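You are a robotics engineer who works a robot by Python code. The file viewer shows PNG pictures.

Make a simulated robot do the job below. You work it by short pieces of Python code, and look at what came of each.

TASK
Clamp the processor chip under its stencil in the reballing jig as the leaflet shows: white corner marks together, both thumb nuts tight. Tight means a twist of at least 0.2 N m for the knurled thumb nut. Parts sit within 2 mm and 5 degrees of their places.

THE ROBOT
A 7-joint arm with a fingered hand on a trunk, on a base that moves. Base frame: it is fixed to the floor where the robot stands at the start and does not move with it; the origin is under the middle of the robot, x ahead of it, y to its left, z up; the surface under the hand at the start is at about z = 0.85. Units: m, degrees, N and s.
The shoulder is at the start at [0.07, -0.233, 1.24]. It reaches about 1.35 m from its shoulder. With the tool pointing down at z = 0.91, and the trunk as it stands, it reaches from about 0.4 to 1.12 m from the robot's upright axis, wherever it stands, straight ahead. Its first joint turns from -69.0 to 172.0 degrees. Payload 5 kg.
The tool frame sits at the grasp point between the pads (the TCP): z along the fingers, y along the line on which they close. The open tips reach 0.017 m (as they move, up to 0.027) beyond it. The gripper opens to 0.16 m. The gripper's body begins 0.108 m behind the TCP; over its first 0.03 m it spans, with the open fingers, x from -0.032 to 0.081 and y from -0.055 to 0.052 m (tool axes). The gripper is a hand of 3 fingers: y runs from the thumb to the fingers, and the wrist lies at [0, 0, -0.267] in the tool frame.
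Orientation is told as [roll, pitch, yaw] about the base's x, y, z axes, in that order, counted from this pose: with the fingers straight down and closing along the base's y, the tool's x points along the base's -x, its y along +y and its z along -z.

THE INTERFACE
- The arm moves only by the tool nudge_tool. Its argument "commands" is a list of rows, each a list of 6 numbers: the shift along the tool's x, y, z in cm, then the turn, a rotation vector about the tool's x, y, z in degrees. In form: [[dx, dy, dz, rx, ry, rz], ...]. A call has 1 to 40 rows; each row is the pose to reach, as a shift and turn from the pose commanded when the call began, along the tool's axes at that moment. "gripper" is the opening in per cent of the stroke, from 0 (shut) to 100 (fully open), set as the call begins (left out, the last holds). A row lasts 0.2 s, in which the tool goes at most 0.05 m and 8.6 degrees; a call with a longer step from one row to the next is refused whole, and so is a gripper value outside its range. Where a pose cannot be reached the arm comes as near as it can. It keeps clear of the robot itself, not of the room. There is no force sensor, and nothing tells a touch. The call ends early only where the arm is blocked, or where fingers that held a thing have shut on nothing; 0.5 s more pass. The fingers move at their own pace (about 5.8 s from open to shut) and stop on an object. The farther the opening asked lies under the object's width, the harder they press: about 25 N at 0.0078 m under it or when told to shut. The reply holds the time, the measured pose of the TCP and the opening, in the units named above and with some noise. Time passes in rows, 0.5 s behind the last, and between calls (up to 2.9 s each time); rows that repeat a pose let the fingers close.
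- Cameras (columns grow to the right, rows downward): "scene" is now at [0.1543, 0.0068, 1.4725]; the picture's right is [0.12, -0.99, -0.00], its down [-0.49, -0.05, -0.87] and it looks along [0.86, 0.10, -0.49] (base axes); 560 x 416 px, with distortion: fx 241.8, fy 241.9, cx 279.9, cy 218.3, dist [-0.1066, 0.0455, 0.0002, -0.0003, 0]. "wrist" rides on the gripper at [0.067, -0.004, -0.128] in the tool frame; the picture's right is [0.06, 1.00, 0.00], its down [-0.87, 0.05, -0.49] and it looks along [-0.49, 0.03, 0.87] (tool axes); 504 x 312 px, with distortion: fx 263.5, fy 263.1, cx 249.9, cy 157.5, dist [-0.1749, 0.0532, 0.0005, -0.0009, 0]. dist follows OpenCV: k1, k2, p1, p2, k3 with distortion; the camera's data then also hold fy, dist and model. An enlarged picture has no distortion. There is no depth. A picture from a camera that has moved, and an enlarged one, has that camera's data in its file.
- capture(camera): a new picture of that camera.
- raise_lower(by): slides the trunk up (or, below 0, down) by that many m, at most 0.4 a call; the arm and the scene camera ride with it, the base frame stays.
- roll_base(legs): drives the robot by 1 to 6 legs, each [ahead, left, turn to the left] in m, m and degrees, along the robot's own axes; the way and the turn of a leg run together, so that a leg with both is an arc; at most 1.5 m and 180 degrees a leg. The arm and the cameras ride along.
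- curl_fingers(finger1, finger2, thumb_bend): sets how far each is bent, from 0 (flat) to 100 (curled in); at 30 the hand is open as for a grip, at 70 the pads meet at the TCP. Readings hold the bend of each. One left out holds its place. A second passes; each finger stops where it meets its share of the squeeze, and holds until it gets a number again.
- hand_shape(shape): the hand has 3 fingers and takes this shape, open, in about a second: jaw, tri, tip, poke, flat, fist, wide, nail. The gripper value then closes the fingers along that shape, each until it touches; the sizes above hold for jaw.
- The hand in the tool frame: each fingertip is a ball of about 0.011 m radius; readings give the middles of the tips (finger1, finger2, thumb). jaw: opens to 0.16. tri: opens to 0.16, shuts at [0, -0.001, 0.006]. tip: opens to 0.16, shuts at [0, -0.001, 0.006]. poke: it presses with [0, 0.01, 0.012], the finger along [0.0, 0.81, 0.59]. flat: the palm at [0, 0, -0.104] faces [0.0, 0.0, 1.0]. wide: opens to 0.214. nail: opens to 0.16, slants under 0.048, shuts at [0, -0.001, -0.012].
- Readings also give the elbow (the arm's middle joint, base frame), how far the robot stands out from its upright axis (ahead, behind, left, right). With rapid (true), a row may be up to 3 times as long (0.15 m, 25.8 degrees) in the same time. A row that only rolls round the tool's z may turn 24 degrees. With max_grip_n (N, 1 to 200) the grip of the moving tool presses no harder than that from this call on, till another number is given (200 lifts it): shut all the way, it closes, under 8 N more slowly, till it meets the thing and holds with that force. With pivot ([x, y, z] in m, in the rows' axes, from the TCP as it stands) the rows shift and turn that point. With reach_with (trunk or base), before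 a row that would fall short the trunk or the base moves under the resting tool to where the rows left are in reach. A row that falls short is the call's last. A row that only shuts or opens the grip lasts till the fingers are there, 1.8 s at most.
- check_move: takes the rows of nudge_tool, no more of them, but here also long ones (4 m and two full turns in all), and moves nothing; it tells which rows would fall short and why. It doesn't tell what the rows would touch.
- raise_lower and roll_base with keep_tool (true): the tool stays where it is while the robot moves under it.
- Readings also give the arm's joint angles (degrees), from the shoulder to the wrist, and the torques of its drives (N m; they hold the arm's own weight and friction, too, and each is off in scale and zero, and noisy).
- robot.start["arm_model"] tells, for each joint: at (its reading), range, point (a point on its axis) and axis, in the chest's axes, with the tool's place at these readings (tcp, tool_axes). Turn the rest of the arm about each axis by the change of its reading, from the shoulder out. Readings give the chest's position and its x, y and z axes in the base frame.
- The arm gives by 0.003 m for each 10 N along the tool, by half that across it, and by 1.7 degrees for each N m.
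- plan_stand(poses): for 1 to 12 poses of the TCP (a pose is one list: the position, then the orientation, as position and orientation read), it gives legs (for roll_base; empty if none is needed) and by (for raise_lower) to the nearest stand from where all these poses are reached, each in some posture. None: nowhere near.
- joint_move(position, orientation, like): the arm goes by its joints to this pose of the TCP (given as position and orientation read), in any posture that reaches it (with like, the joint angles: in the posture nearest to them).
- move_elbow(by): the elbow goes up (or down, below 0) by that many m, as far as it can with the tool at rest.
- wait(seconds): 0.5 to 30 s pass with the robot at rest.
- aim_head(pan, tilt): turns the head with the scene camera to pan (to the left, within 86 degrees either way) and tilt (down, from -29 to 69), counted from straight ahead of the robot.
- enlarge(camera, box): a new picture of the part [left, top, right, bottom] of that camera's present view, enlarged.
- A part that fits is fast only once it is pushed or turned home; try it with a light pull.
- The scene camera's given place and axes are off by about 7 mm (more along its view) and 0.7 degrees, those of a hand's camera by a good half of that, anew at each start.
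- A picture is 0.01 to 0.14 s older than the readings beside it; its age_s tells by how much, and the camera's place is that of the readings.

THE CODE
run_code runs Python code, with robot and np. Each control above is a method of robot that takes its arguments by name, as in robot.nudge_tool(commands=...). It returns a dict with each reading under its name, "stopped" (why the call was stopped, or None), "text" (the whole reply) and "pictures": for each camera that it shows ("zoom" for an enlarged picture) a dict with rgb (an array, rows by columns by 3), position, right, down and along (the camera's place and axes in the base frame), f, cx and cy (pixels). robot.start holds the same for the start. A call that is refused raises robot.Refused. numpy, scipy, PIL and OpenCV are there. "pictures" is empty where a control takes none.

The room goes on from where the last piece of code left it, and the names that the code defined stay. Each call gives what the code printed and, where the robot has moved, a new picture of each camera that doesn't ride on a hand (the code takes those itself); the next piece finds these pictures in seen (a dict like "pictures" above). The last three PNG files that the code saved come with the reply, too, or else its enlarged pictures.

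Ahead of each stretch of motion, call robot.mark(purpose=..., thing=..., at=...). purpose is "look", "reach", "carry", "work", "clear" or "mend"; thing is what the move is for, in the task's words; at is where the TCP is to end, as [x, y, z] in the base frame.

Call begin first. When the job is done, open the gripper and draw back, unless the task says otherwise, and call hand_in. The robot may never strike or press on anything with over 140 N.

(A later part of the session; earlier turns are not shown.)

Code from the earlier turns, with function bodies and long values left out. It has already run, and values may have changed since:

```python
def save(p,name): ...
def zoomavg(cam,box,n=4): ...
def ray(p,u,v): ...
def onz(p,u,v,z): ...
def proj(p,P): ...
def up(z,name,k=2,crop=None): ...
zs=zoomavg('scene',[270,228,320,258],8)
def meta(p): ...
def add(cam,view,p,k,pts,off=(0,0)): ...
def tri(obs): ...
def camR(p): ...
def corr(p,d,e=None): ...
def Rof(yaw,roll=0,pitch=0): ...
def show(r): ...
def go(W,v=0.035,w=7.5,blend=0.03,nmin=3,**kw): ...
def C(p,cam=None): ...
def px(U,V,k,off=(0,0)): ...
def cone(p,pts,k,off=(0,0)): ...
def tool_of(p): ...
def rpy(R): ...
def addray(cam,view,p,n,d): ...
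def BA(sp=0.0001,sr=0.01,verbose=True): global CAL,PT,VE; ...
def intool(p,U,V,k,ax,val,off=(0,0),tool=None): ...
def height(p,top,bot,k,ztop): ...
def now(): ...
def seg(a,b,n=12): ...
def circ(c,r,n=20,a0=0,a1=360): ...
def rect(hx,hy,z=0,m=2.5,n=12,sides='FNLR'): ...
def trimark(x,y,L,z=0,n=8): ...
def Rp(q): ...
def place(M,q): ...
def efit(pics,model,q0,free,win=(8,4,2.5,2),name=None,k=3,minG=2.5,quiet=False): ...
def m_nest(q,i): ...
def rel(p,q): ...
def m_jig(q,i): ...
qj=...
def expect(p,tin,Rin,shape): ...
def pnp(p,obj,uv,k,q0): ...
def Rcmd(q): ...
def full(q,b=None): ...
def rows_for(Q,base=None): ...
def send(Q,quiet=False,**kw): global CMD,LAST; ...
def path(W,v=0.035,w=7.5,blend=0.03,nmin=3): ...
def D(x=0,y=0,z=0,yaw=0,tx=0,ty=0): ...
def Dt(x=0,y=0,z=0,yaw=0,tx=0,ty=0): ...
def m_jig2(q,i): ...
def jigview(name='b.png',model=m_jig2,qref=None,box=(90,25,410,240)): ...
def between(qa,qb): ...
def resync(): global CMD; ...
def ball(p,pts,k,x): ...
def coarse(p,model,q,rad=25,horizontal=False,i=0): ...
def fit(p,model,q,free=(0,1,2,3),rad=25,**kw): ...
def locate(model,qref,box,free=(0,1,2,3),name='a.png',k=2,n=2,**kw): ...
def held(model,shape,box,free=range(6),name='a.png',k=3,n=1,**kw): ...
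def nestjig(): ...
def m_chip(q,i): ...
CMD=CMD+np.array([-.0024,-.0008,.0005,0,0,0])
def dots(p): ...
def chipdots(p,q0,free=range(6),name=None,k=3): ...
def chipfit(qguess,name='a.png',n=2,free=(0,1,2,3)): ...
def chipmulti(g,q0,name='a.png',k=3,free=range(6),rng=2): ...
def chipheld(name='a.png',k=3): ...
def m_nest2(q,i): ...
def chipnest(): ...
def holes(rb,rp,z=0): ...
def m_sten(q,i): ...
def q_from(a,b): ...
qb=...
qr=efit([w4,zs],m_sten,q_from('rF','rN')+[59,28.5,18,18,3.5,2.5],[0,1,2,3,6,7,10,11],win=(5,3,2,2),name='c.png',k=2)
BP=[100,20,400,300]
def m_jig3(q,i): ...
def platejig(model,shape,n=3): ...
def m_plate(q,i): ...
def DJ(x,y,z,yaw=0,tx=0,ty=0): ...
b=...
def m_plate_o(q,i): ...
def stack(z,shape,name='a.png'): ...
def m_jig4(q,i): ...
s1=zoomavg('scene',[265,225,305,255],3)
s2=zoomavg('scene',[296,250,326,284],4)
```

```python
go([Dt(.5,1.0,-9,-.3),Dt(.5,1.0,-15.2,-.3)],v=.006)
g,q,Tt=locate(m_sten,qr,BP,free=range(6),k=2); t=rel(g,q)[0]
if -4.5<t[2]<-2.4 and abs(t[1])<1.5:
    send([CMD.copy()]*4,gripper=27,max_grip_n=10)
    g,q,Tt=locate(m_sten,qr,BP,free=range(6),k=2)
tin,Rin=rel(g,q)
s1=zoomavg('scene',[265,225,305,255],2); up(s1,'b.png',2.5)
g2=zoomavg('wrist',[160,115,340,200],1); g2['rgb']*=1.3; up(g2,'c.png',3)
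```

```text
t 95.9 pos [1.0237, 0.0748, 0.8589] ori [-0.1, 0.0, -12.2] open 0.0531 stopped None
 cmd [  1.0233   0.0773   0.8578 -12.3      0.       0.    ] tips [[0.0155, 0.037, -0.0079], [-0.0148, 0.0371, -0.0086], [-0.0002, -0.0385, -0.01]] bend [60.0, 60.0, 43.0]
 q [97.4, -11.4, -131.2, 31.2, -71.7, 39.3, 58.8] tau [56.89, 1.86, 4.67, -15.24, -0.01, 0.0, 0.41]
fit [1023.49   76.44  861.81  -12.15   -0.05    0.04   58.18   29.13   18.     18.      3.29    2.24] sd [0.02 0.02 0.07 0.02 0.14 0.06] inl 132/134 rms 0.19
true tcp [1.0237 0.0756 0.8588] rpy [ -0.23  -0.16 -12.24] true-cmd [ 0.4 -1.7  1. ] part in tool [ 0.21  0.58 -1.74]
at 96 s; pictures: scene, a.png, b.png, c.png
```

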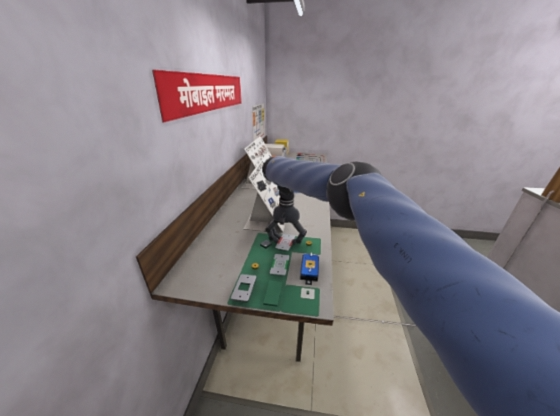

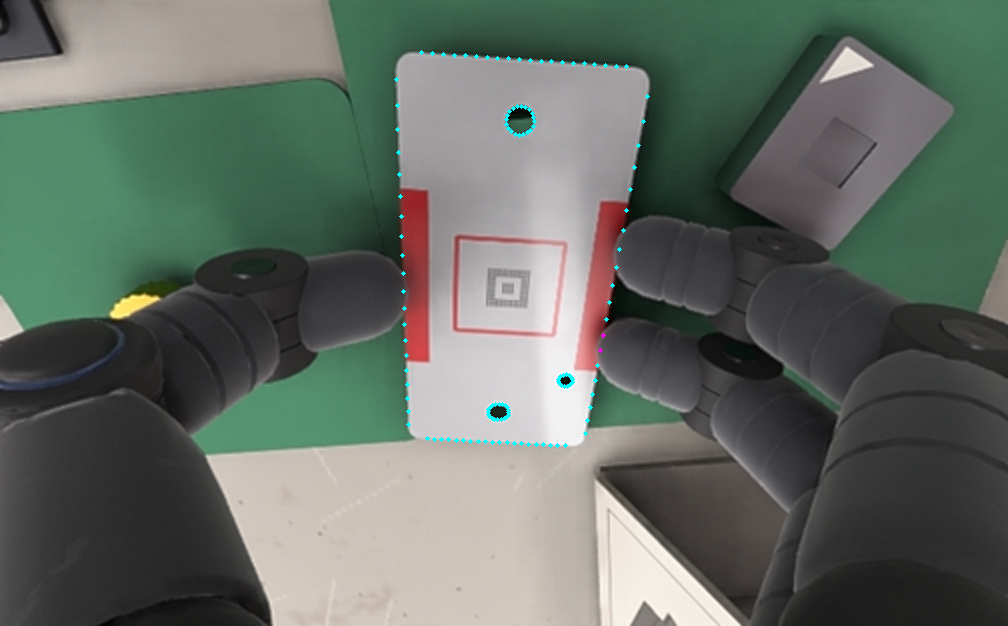

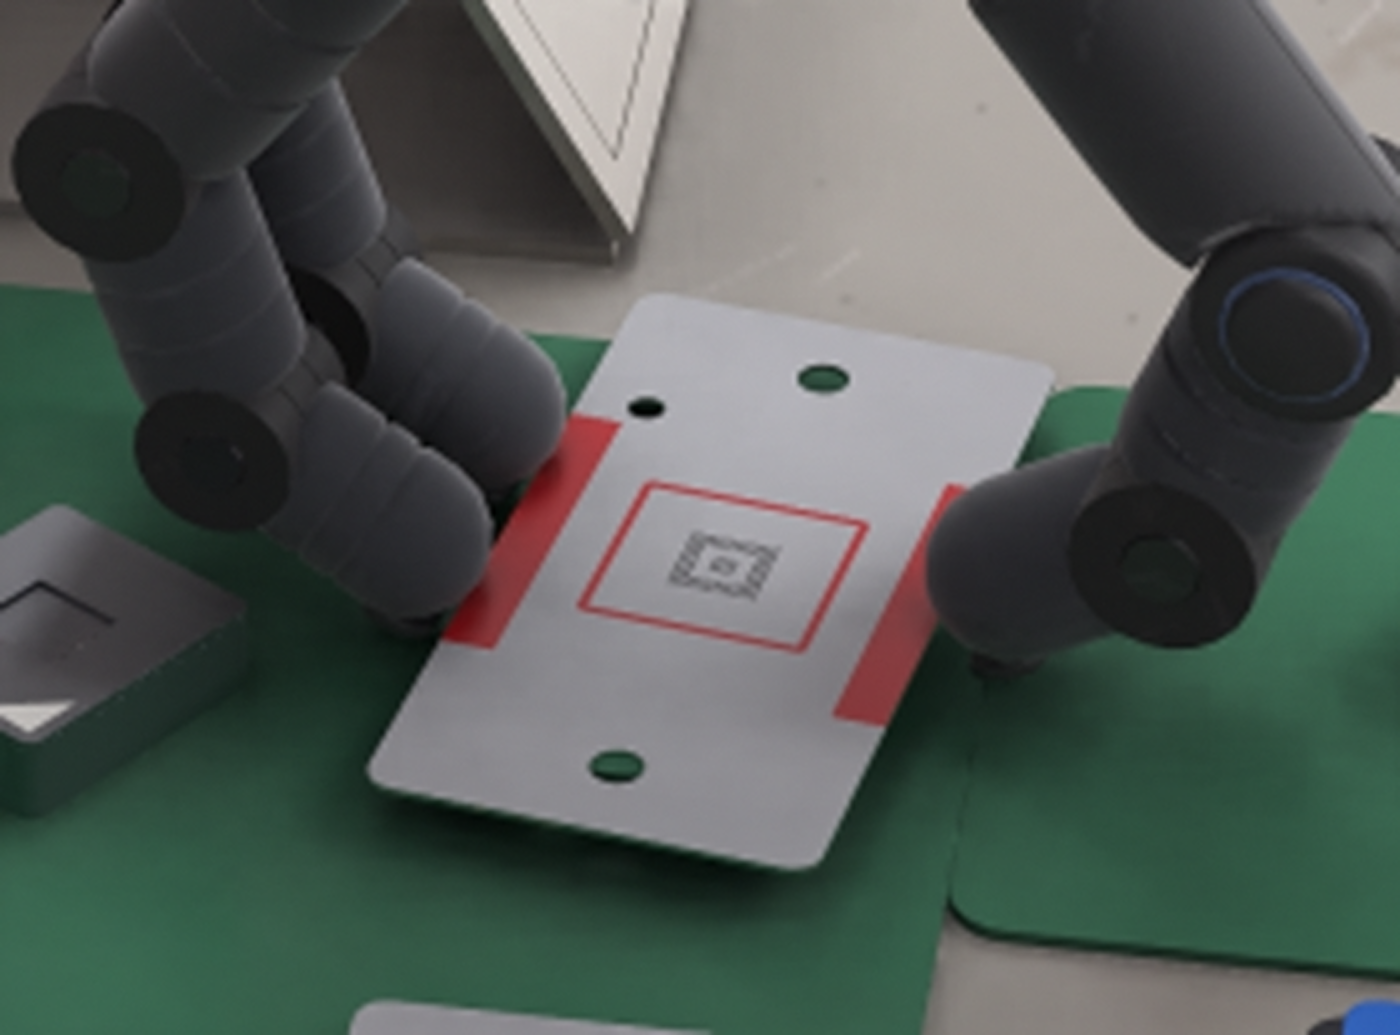

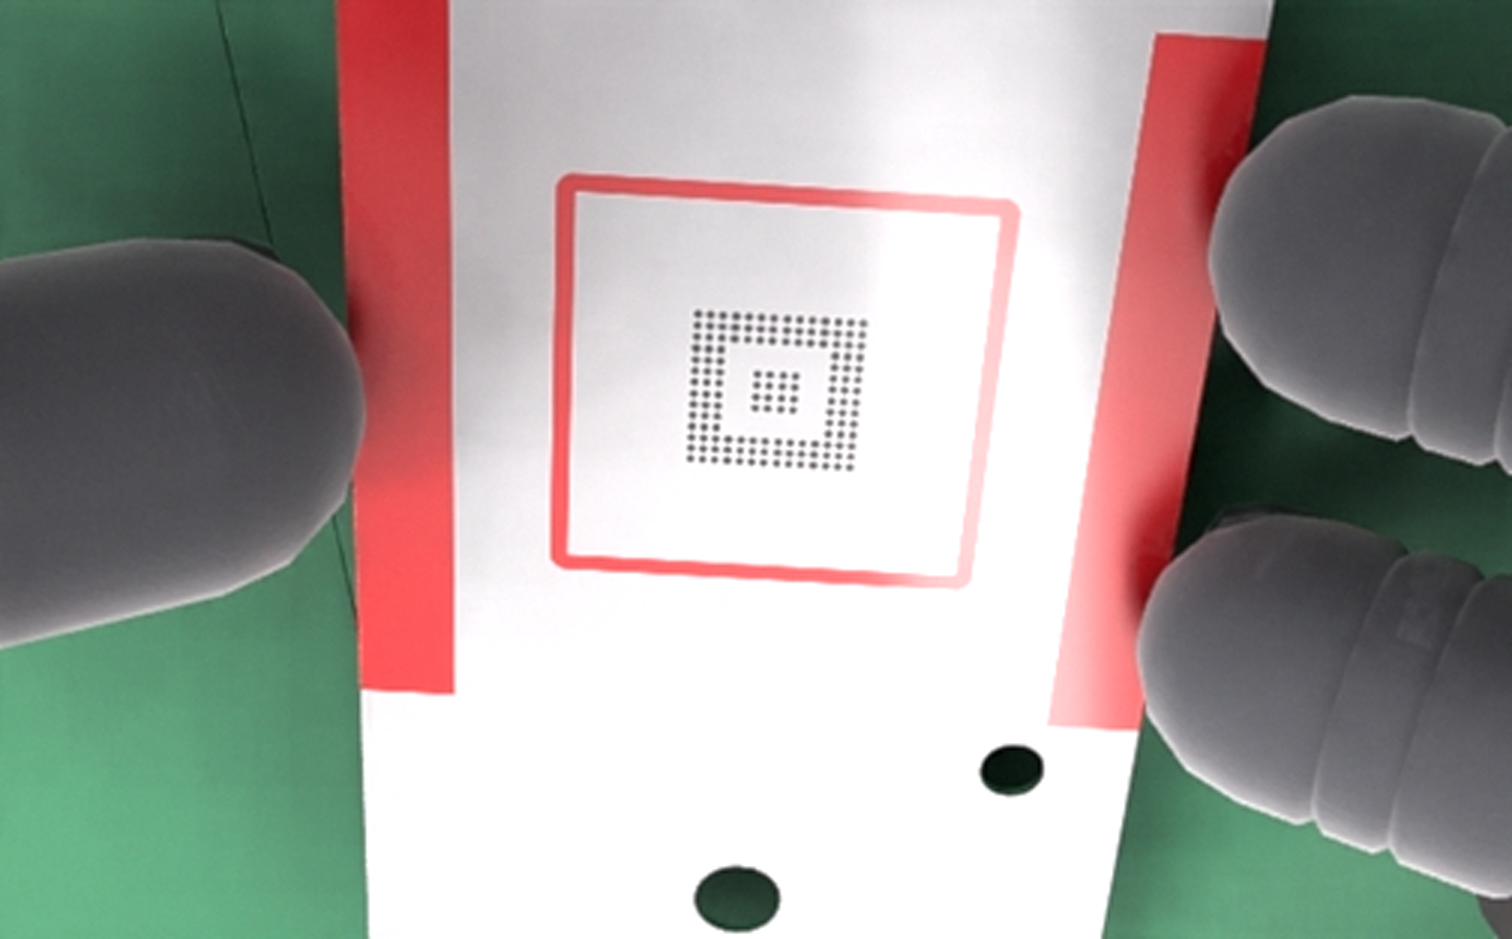

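```python
send([D(z=-1.1),D(z=-1.8)],quiet=True)
send([CMD.copy()]*4,gripper=27,max_grip_n=10)
g,q,Tt=locate(m_sten,qr,BP,free=range(6),k=2,n=1)
tin,Rin=rel(g,q)
s1=zoomavg('scene',[265,225,305,255],1); up(s1,'b.png',2.5)
g2=zoomavg('wrist',[160,115,340,200],1); g2['rgb']*=1.3; up(g2,'c.png',3)
```

```text
t 97.5 pos [1.0239, 0.0766, 0.857] ori [-0.1, 0.0, -12.2] open 0.0525 stopped None
 cmd [  1.0233   0.0773   0.856  -12.3      0.       0.    ] tips [[0.0152, 0.0353, -0.0081], [-0.0145, 0.036, -0.0078], [0.0005, -0.0371, -0.0101]] bend [60.0, 60.0, 45.0]
 q [97.1, -11.5, -131.3, 31.0, -71.6, 39.4, 58.7] tau [54.3, 3.03, 3.96, -14.11, -0.44, -0.23, 0.41]
fit [1023.64   77.33  860.71  -12.15   -0.1     0.02   58.18   29.13   18.     18.      3.29    2.24] sd [0.02 0.02 0.05 0.02 0.1  0.05] inl 128/129 rms 0.15
true tcp [1.0238 0.0758 0.8567] rpy [ -0.14  -0.16 -12.22] true-cmd [ 0.4 -1.5  0.7] part in tool [ 0.23  0.34 -3.84]
at 98 s; pictures: scene, a.png, b.png, c.png
```

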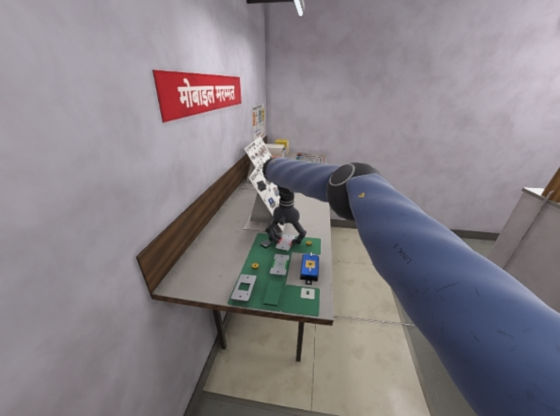

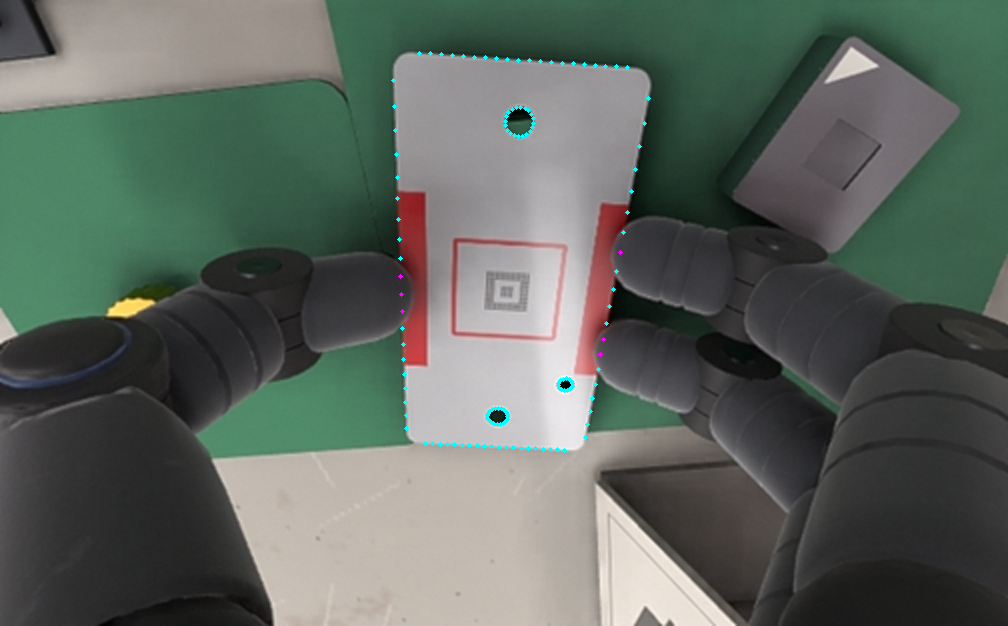

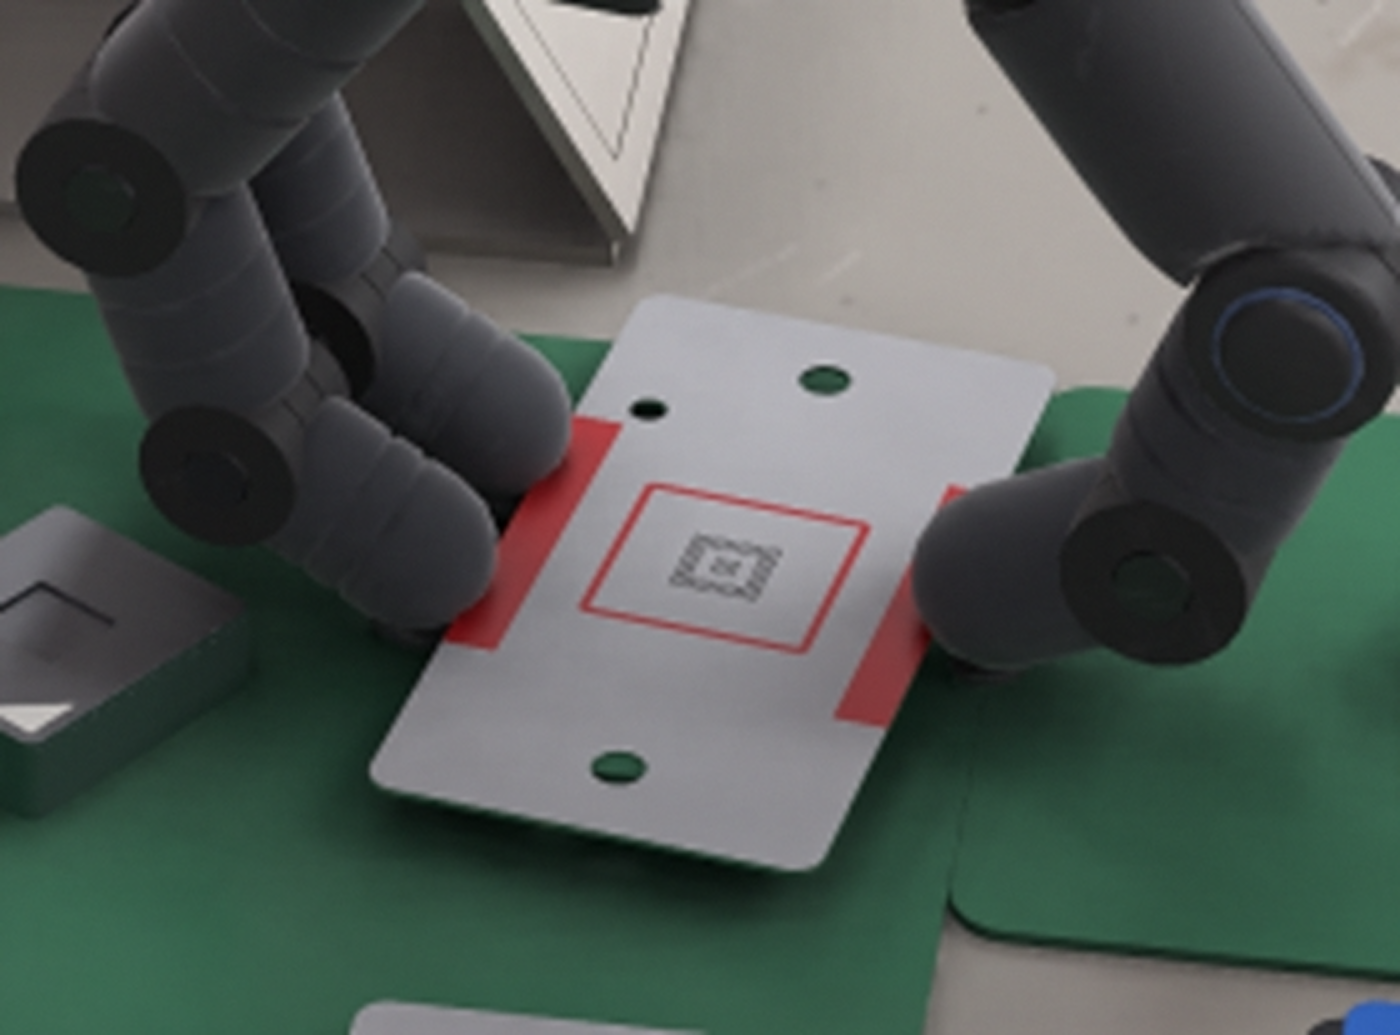

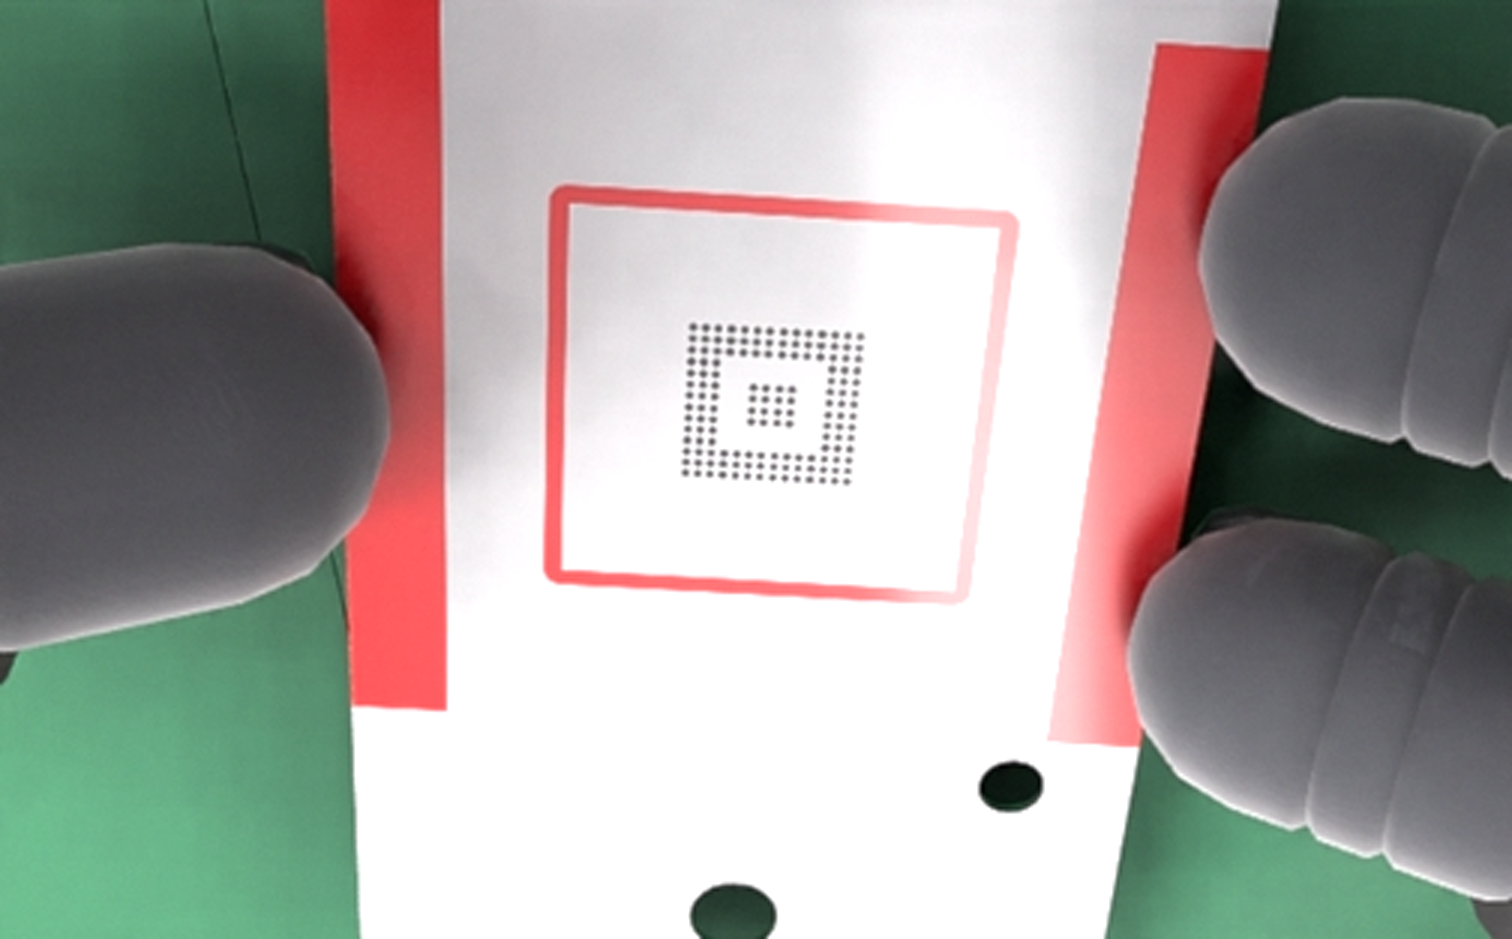

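```python
send([D(z=.6),D(z=1.1),D(z=1.6),D(z=1.6),D(z=1.6)],gripper=25,max_grip_n=20)
def stenlook():
    g,q=held(m_sten,qr[6:],BP,k=2)
    s1=zoomavg('scene',[265,225,305,255],1); s1['rgb']*=1.4; up(s1,'b.png',2.5)
    g2=zoomavg('wrist',[160,115,340,200],1); g2['rgb']*=1.3; up(g2,'c.png',3); return g,q
g,q=stenlook()
```

```text
t 99.0 pos [1.0244, 0.0761, 0.8577] ori [-0.1, 0.0, -12.2] open 0.0514 stopped None
 cmd [  1.0233   0.0773   0.8576 -12.3      0.       0.    ] tips [[0.0147, 0.0359, -0.0094], [-0.0151, 0.0365, -0.0097], [0.0006, -0.0365, -0.0111]] bend [61.0, 61.0, 46.0]
 q [97.2, -11.5, -131.4, 30.9, -71.7, 39.5, 58.7] tau [55.96, 2.86, 3.93, -14.78, -0.34, -0.14, 0.39]
fit [1024.18   77.22  861.03  -12.06    0.09    0.04   58.18   29.13   18.     18.      3.29    2.24] sd [0.02 0.01 0.05 0.02 0.1  0.05] inl 127/129 rms 0.14
in tool [ 0.21  0.14 -3.19]
at 99 s; pictures: scene, a.png, b.png, c.png
```

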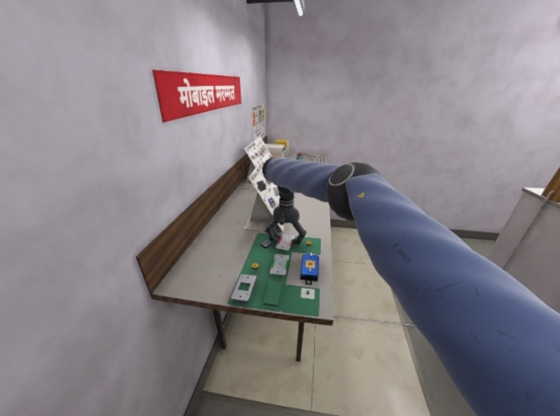

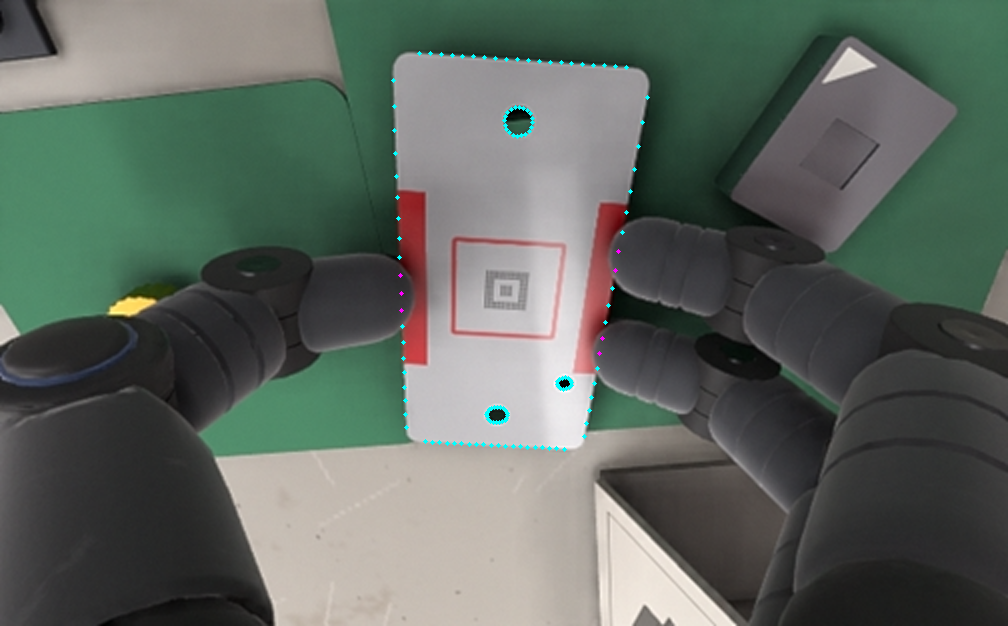

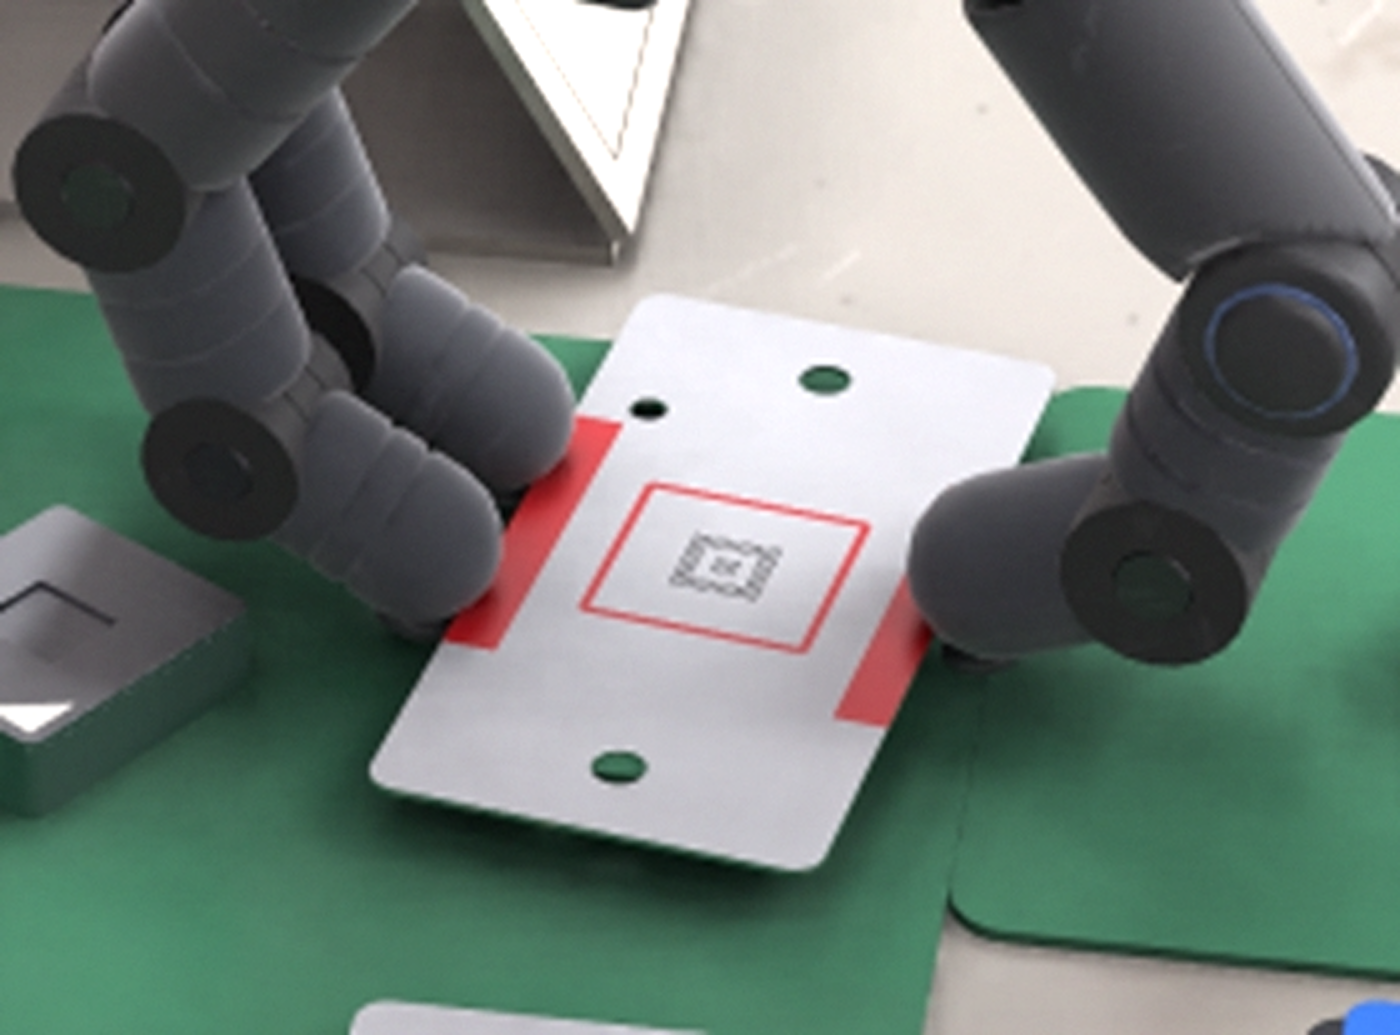

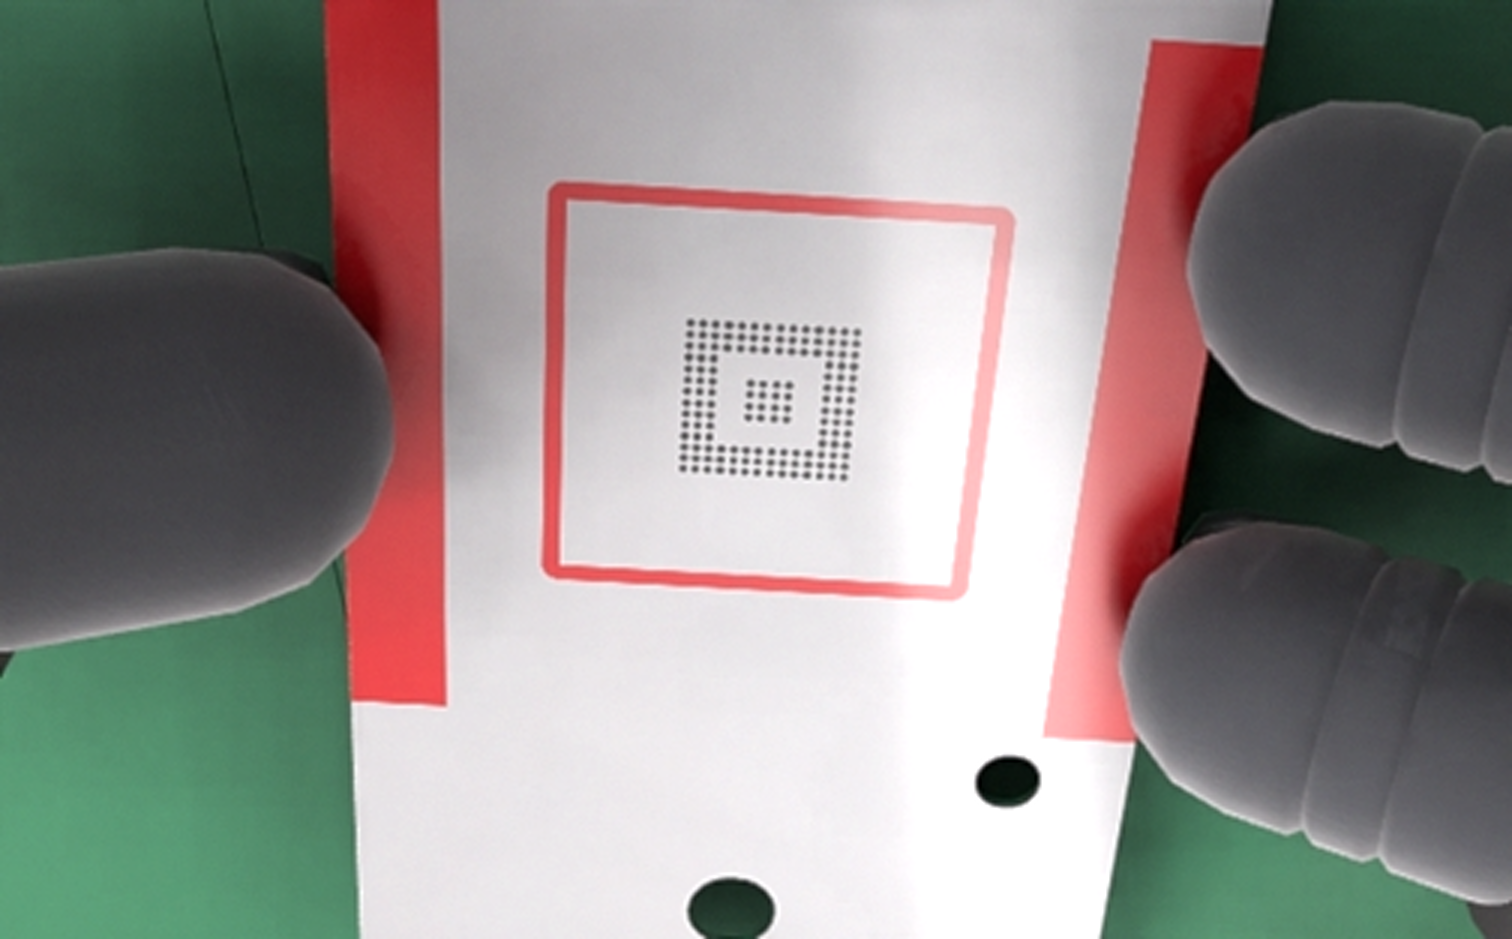

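```python
send([D(z=.3),D(z=.5),D(z=.7),D(z=.7),D(z=.7),D(z=.7)])
g,q=stenlook()
```

```text
t 100.7 pos [1.026, 0.076, 0.8593] ori [-0.1, 0.0, -12.2] open 0.0434 stopped None
 cmd [  1.0233   0.0773   0.8583 -12.3      0.       0.    ] tips [[0.0145, 0.0333, -0.0124], [-0.0148, 0.0324, -0.0119], [0.0001, -0.0333, -0.0127]] bend [63.0, 63.0, 50.0]
 q [97.1, -11.7, -131.5, 30.6, -71.7, 39.8, 58.5] tau [57.86, 1.9, 4.56, -15.7, -0.01, 0.01, 0.36]
fit [1024.7    77.99  860.66  -12.18   -0.92    0.15   58.18   29.13   18.     18.      3.29    2.24] sd [0.02 0.02 0.07 0.03 0.14 0.06] inl 126/127 rms 0.19
in tool [ 0.82  0.38 -3.28]
at 101 s; pictures: scene, a.png, b.png, c.png
```

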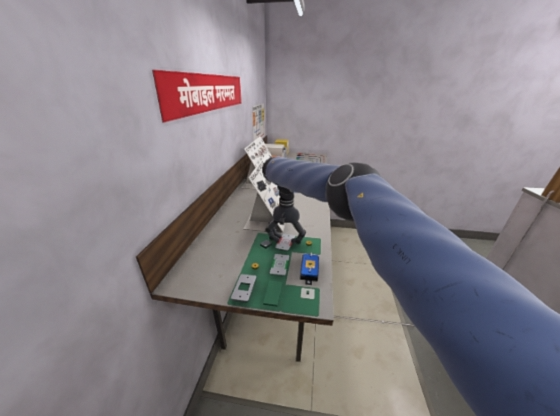

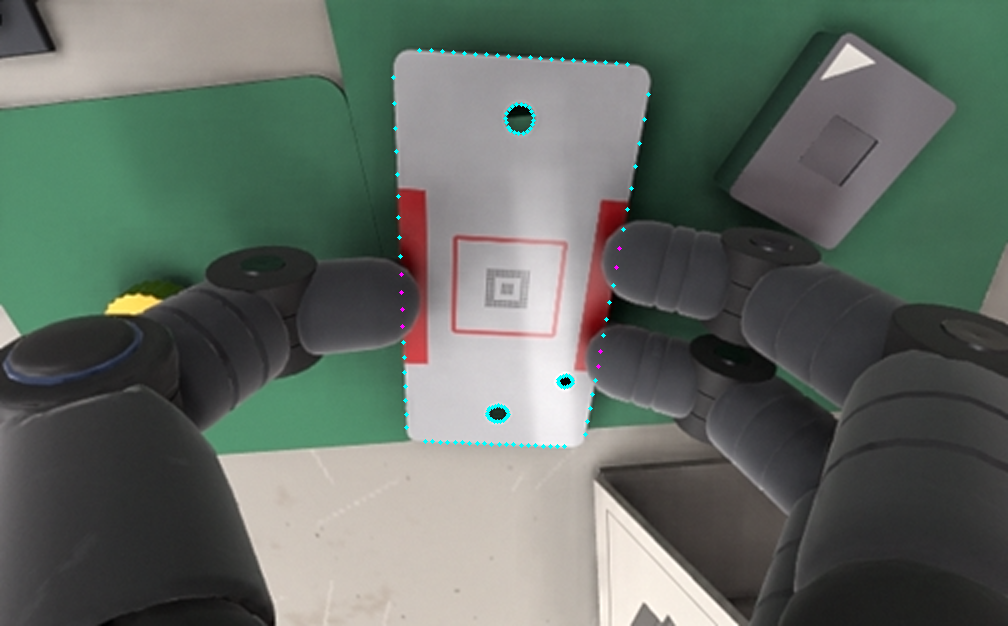

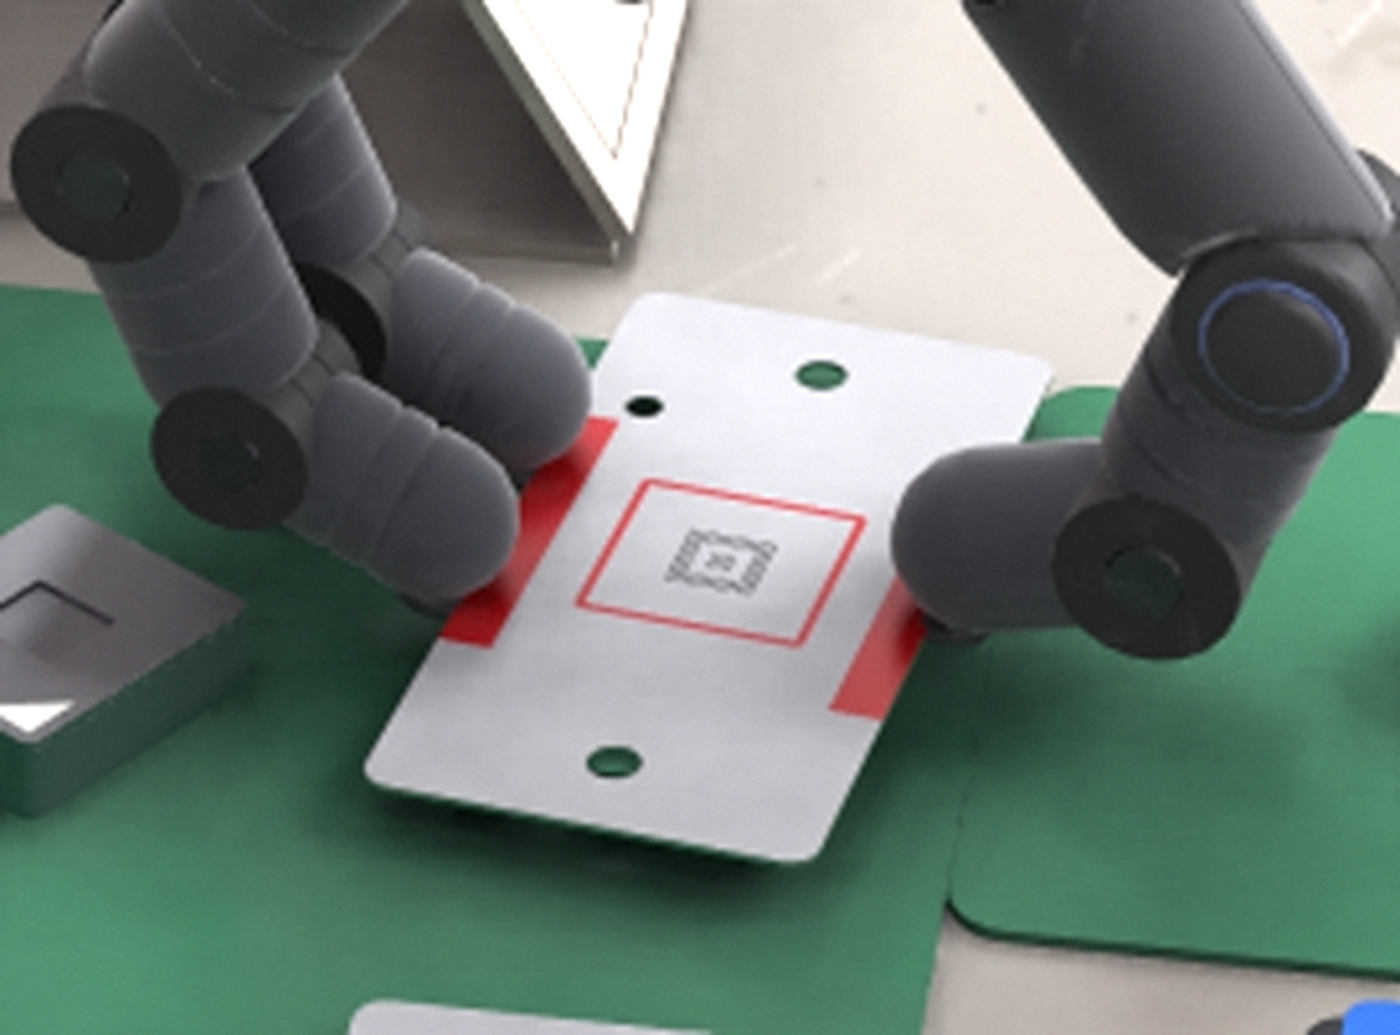

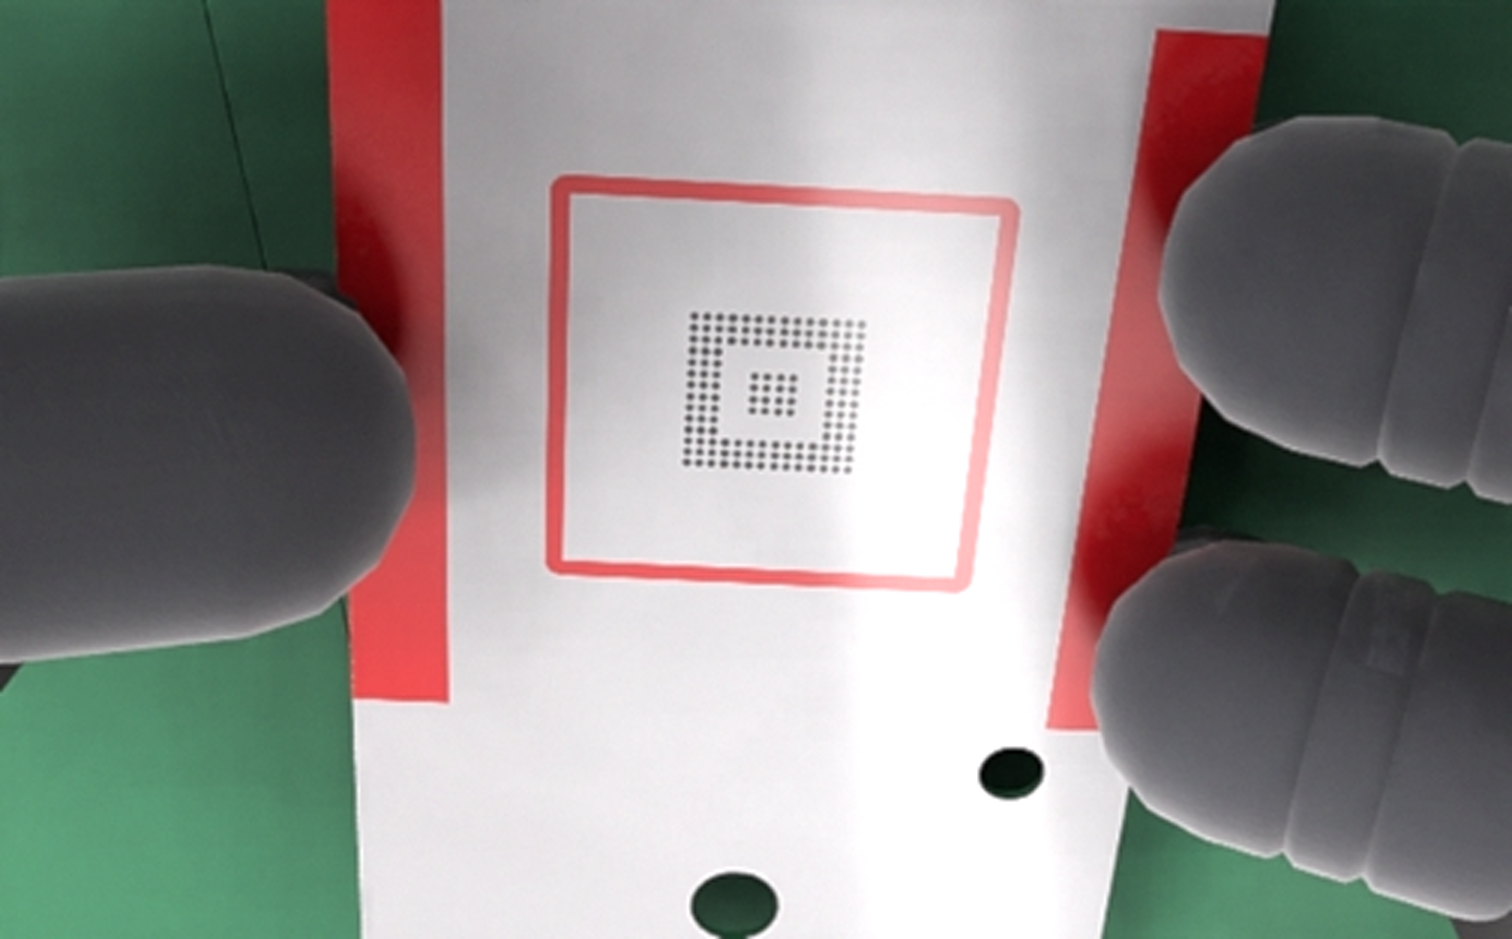

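```python
robot.mark(purpose='carry',thing='red stencil',at=[0.8654,-0.0296,0.875])
tin,Rin=rel(g,q)
r=send([D(z=1),D(z=3),D(z=6)])
g,q=held(m_sten,qr[6:],BP,k=2)
if not r['stopped'] and np.linalg.norm(rel(g,q)[0]-tin)<1 and abs(q[4])<3 and abs(q[5])<3:
    tin,Rin=rel(g,q); tx=float(np.clip(q[4],-1.5,1.5))
    go([[1.02,.074,.882,-12,0],[.975,.043,.904,-9,tx/2],[.8652,-.0284,.904,-3.0,tx],[.8652,-.0284,.8966,-3.0,tx]],v=.013,blend=.012)
    g,q,b=platejig(m_sten,qr[6:])
    s1=zoomavg('scene',[288,243,332,287],2); up(s1,'c.png',2)
```

```text
t 101.8 pos [1.0238, 0.076, 0.8651] ori [-0.1, 0.0, -12.2] open 0.0424 stopped None
 cmd [  1.0233   0.0773   0.8643 -12.3      0.       0.    ] tips [[0.0145, 0.0333, -0.0124], [-0.0148, 0.0324, -0.0119], [0.0001, -0.0333, -0.0127]] bend [63.0, 63.0, 50.0]
 q [97.6, -11.4, -131.1, 31.2, -72.0, 39.5, 58.6] tau [57.6, 2.1, 4.7, -15.43, -0.06, -0.03, 0.37]
fit [1024.38   77.04  865.96  -12.13   -0.68   -0.01   58.18   29.13   18.     18.      3.29    2.24] sd [0.01 0.01 0.05 0.02 0.09 0.04] inl 126/128 rms 0.13
in tool [ 0.82  0.44 -3.1 ]
t 106.8 pos [0.867, -0.0293, 0.896] ori [0.5, 0.0, -2.9] open 0.0421 stopped None
 cmd [ 0.8652 -0.0284  0.8966 -3.     -0.6787  0.    ] tips [[0.0153, 0.0318, -0.0121], [-0.0147, 0.0336, -0.0106], [0.0001, -0.0333, -0.0127]] bend [63.0, 63.0, 50.0]
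 q [107.3, 15.6, -117.4, 83.4, -68.8, 18.9, 70.4] tau [52.35, -1.26, 13.06, -9.55, 0.02, 0.37, 0.25]
fit [866.39 -28.34 897.88  -2.88   0.21  -0.39  58.18  29.13  18.    18.     3.29   2.24] sd [0.02 0.02 0.11 0.03 0.09 0.1 ] inl 214/239 rms 0.39
fit [865.38 -28.91 869.47  -2.93   0.     0.    62.01  33.01  20.51  17.55  29.08  25.66   8.7 ] sd [0.01 0.01 0.05] inl 49/49 rms 0.17
in tool [ 0.63  0.78 -2.12] plate in jig [ 0.97  0.62 28.41  0.05  0.21 -0.39]
at 107 s; pictures: scene, a.png, b.png, c.png
```

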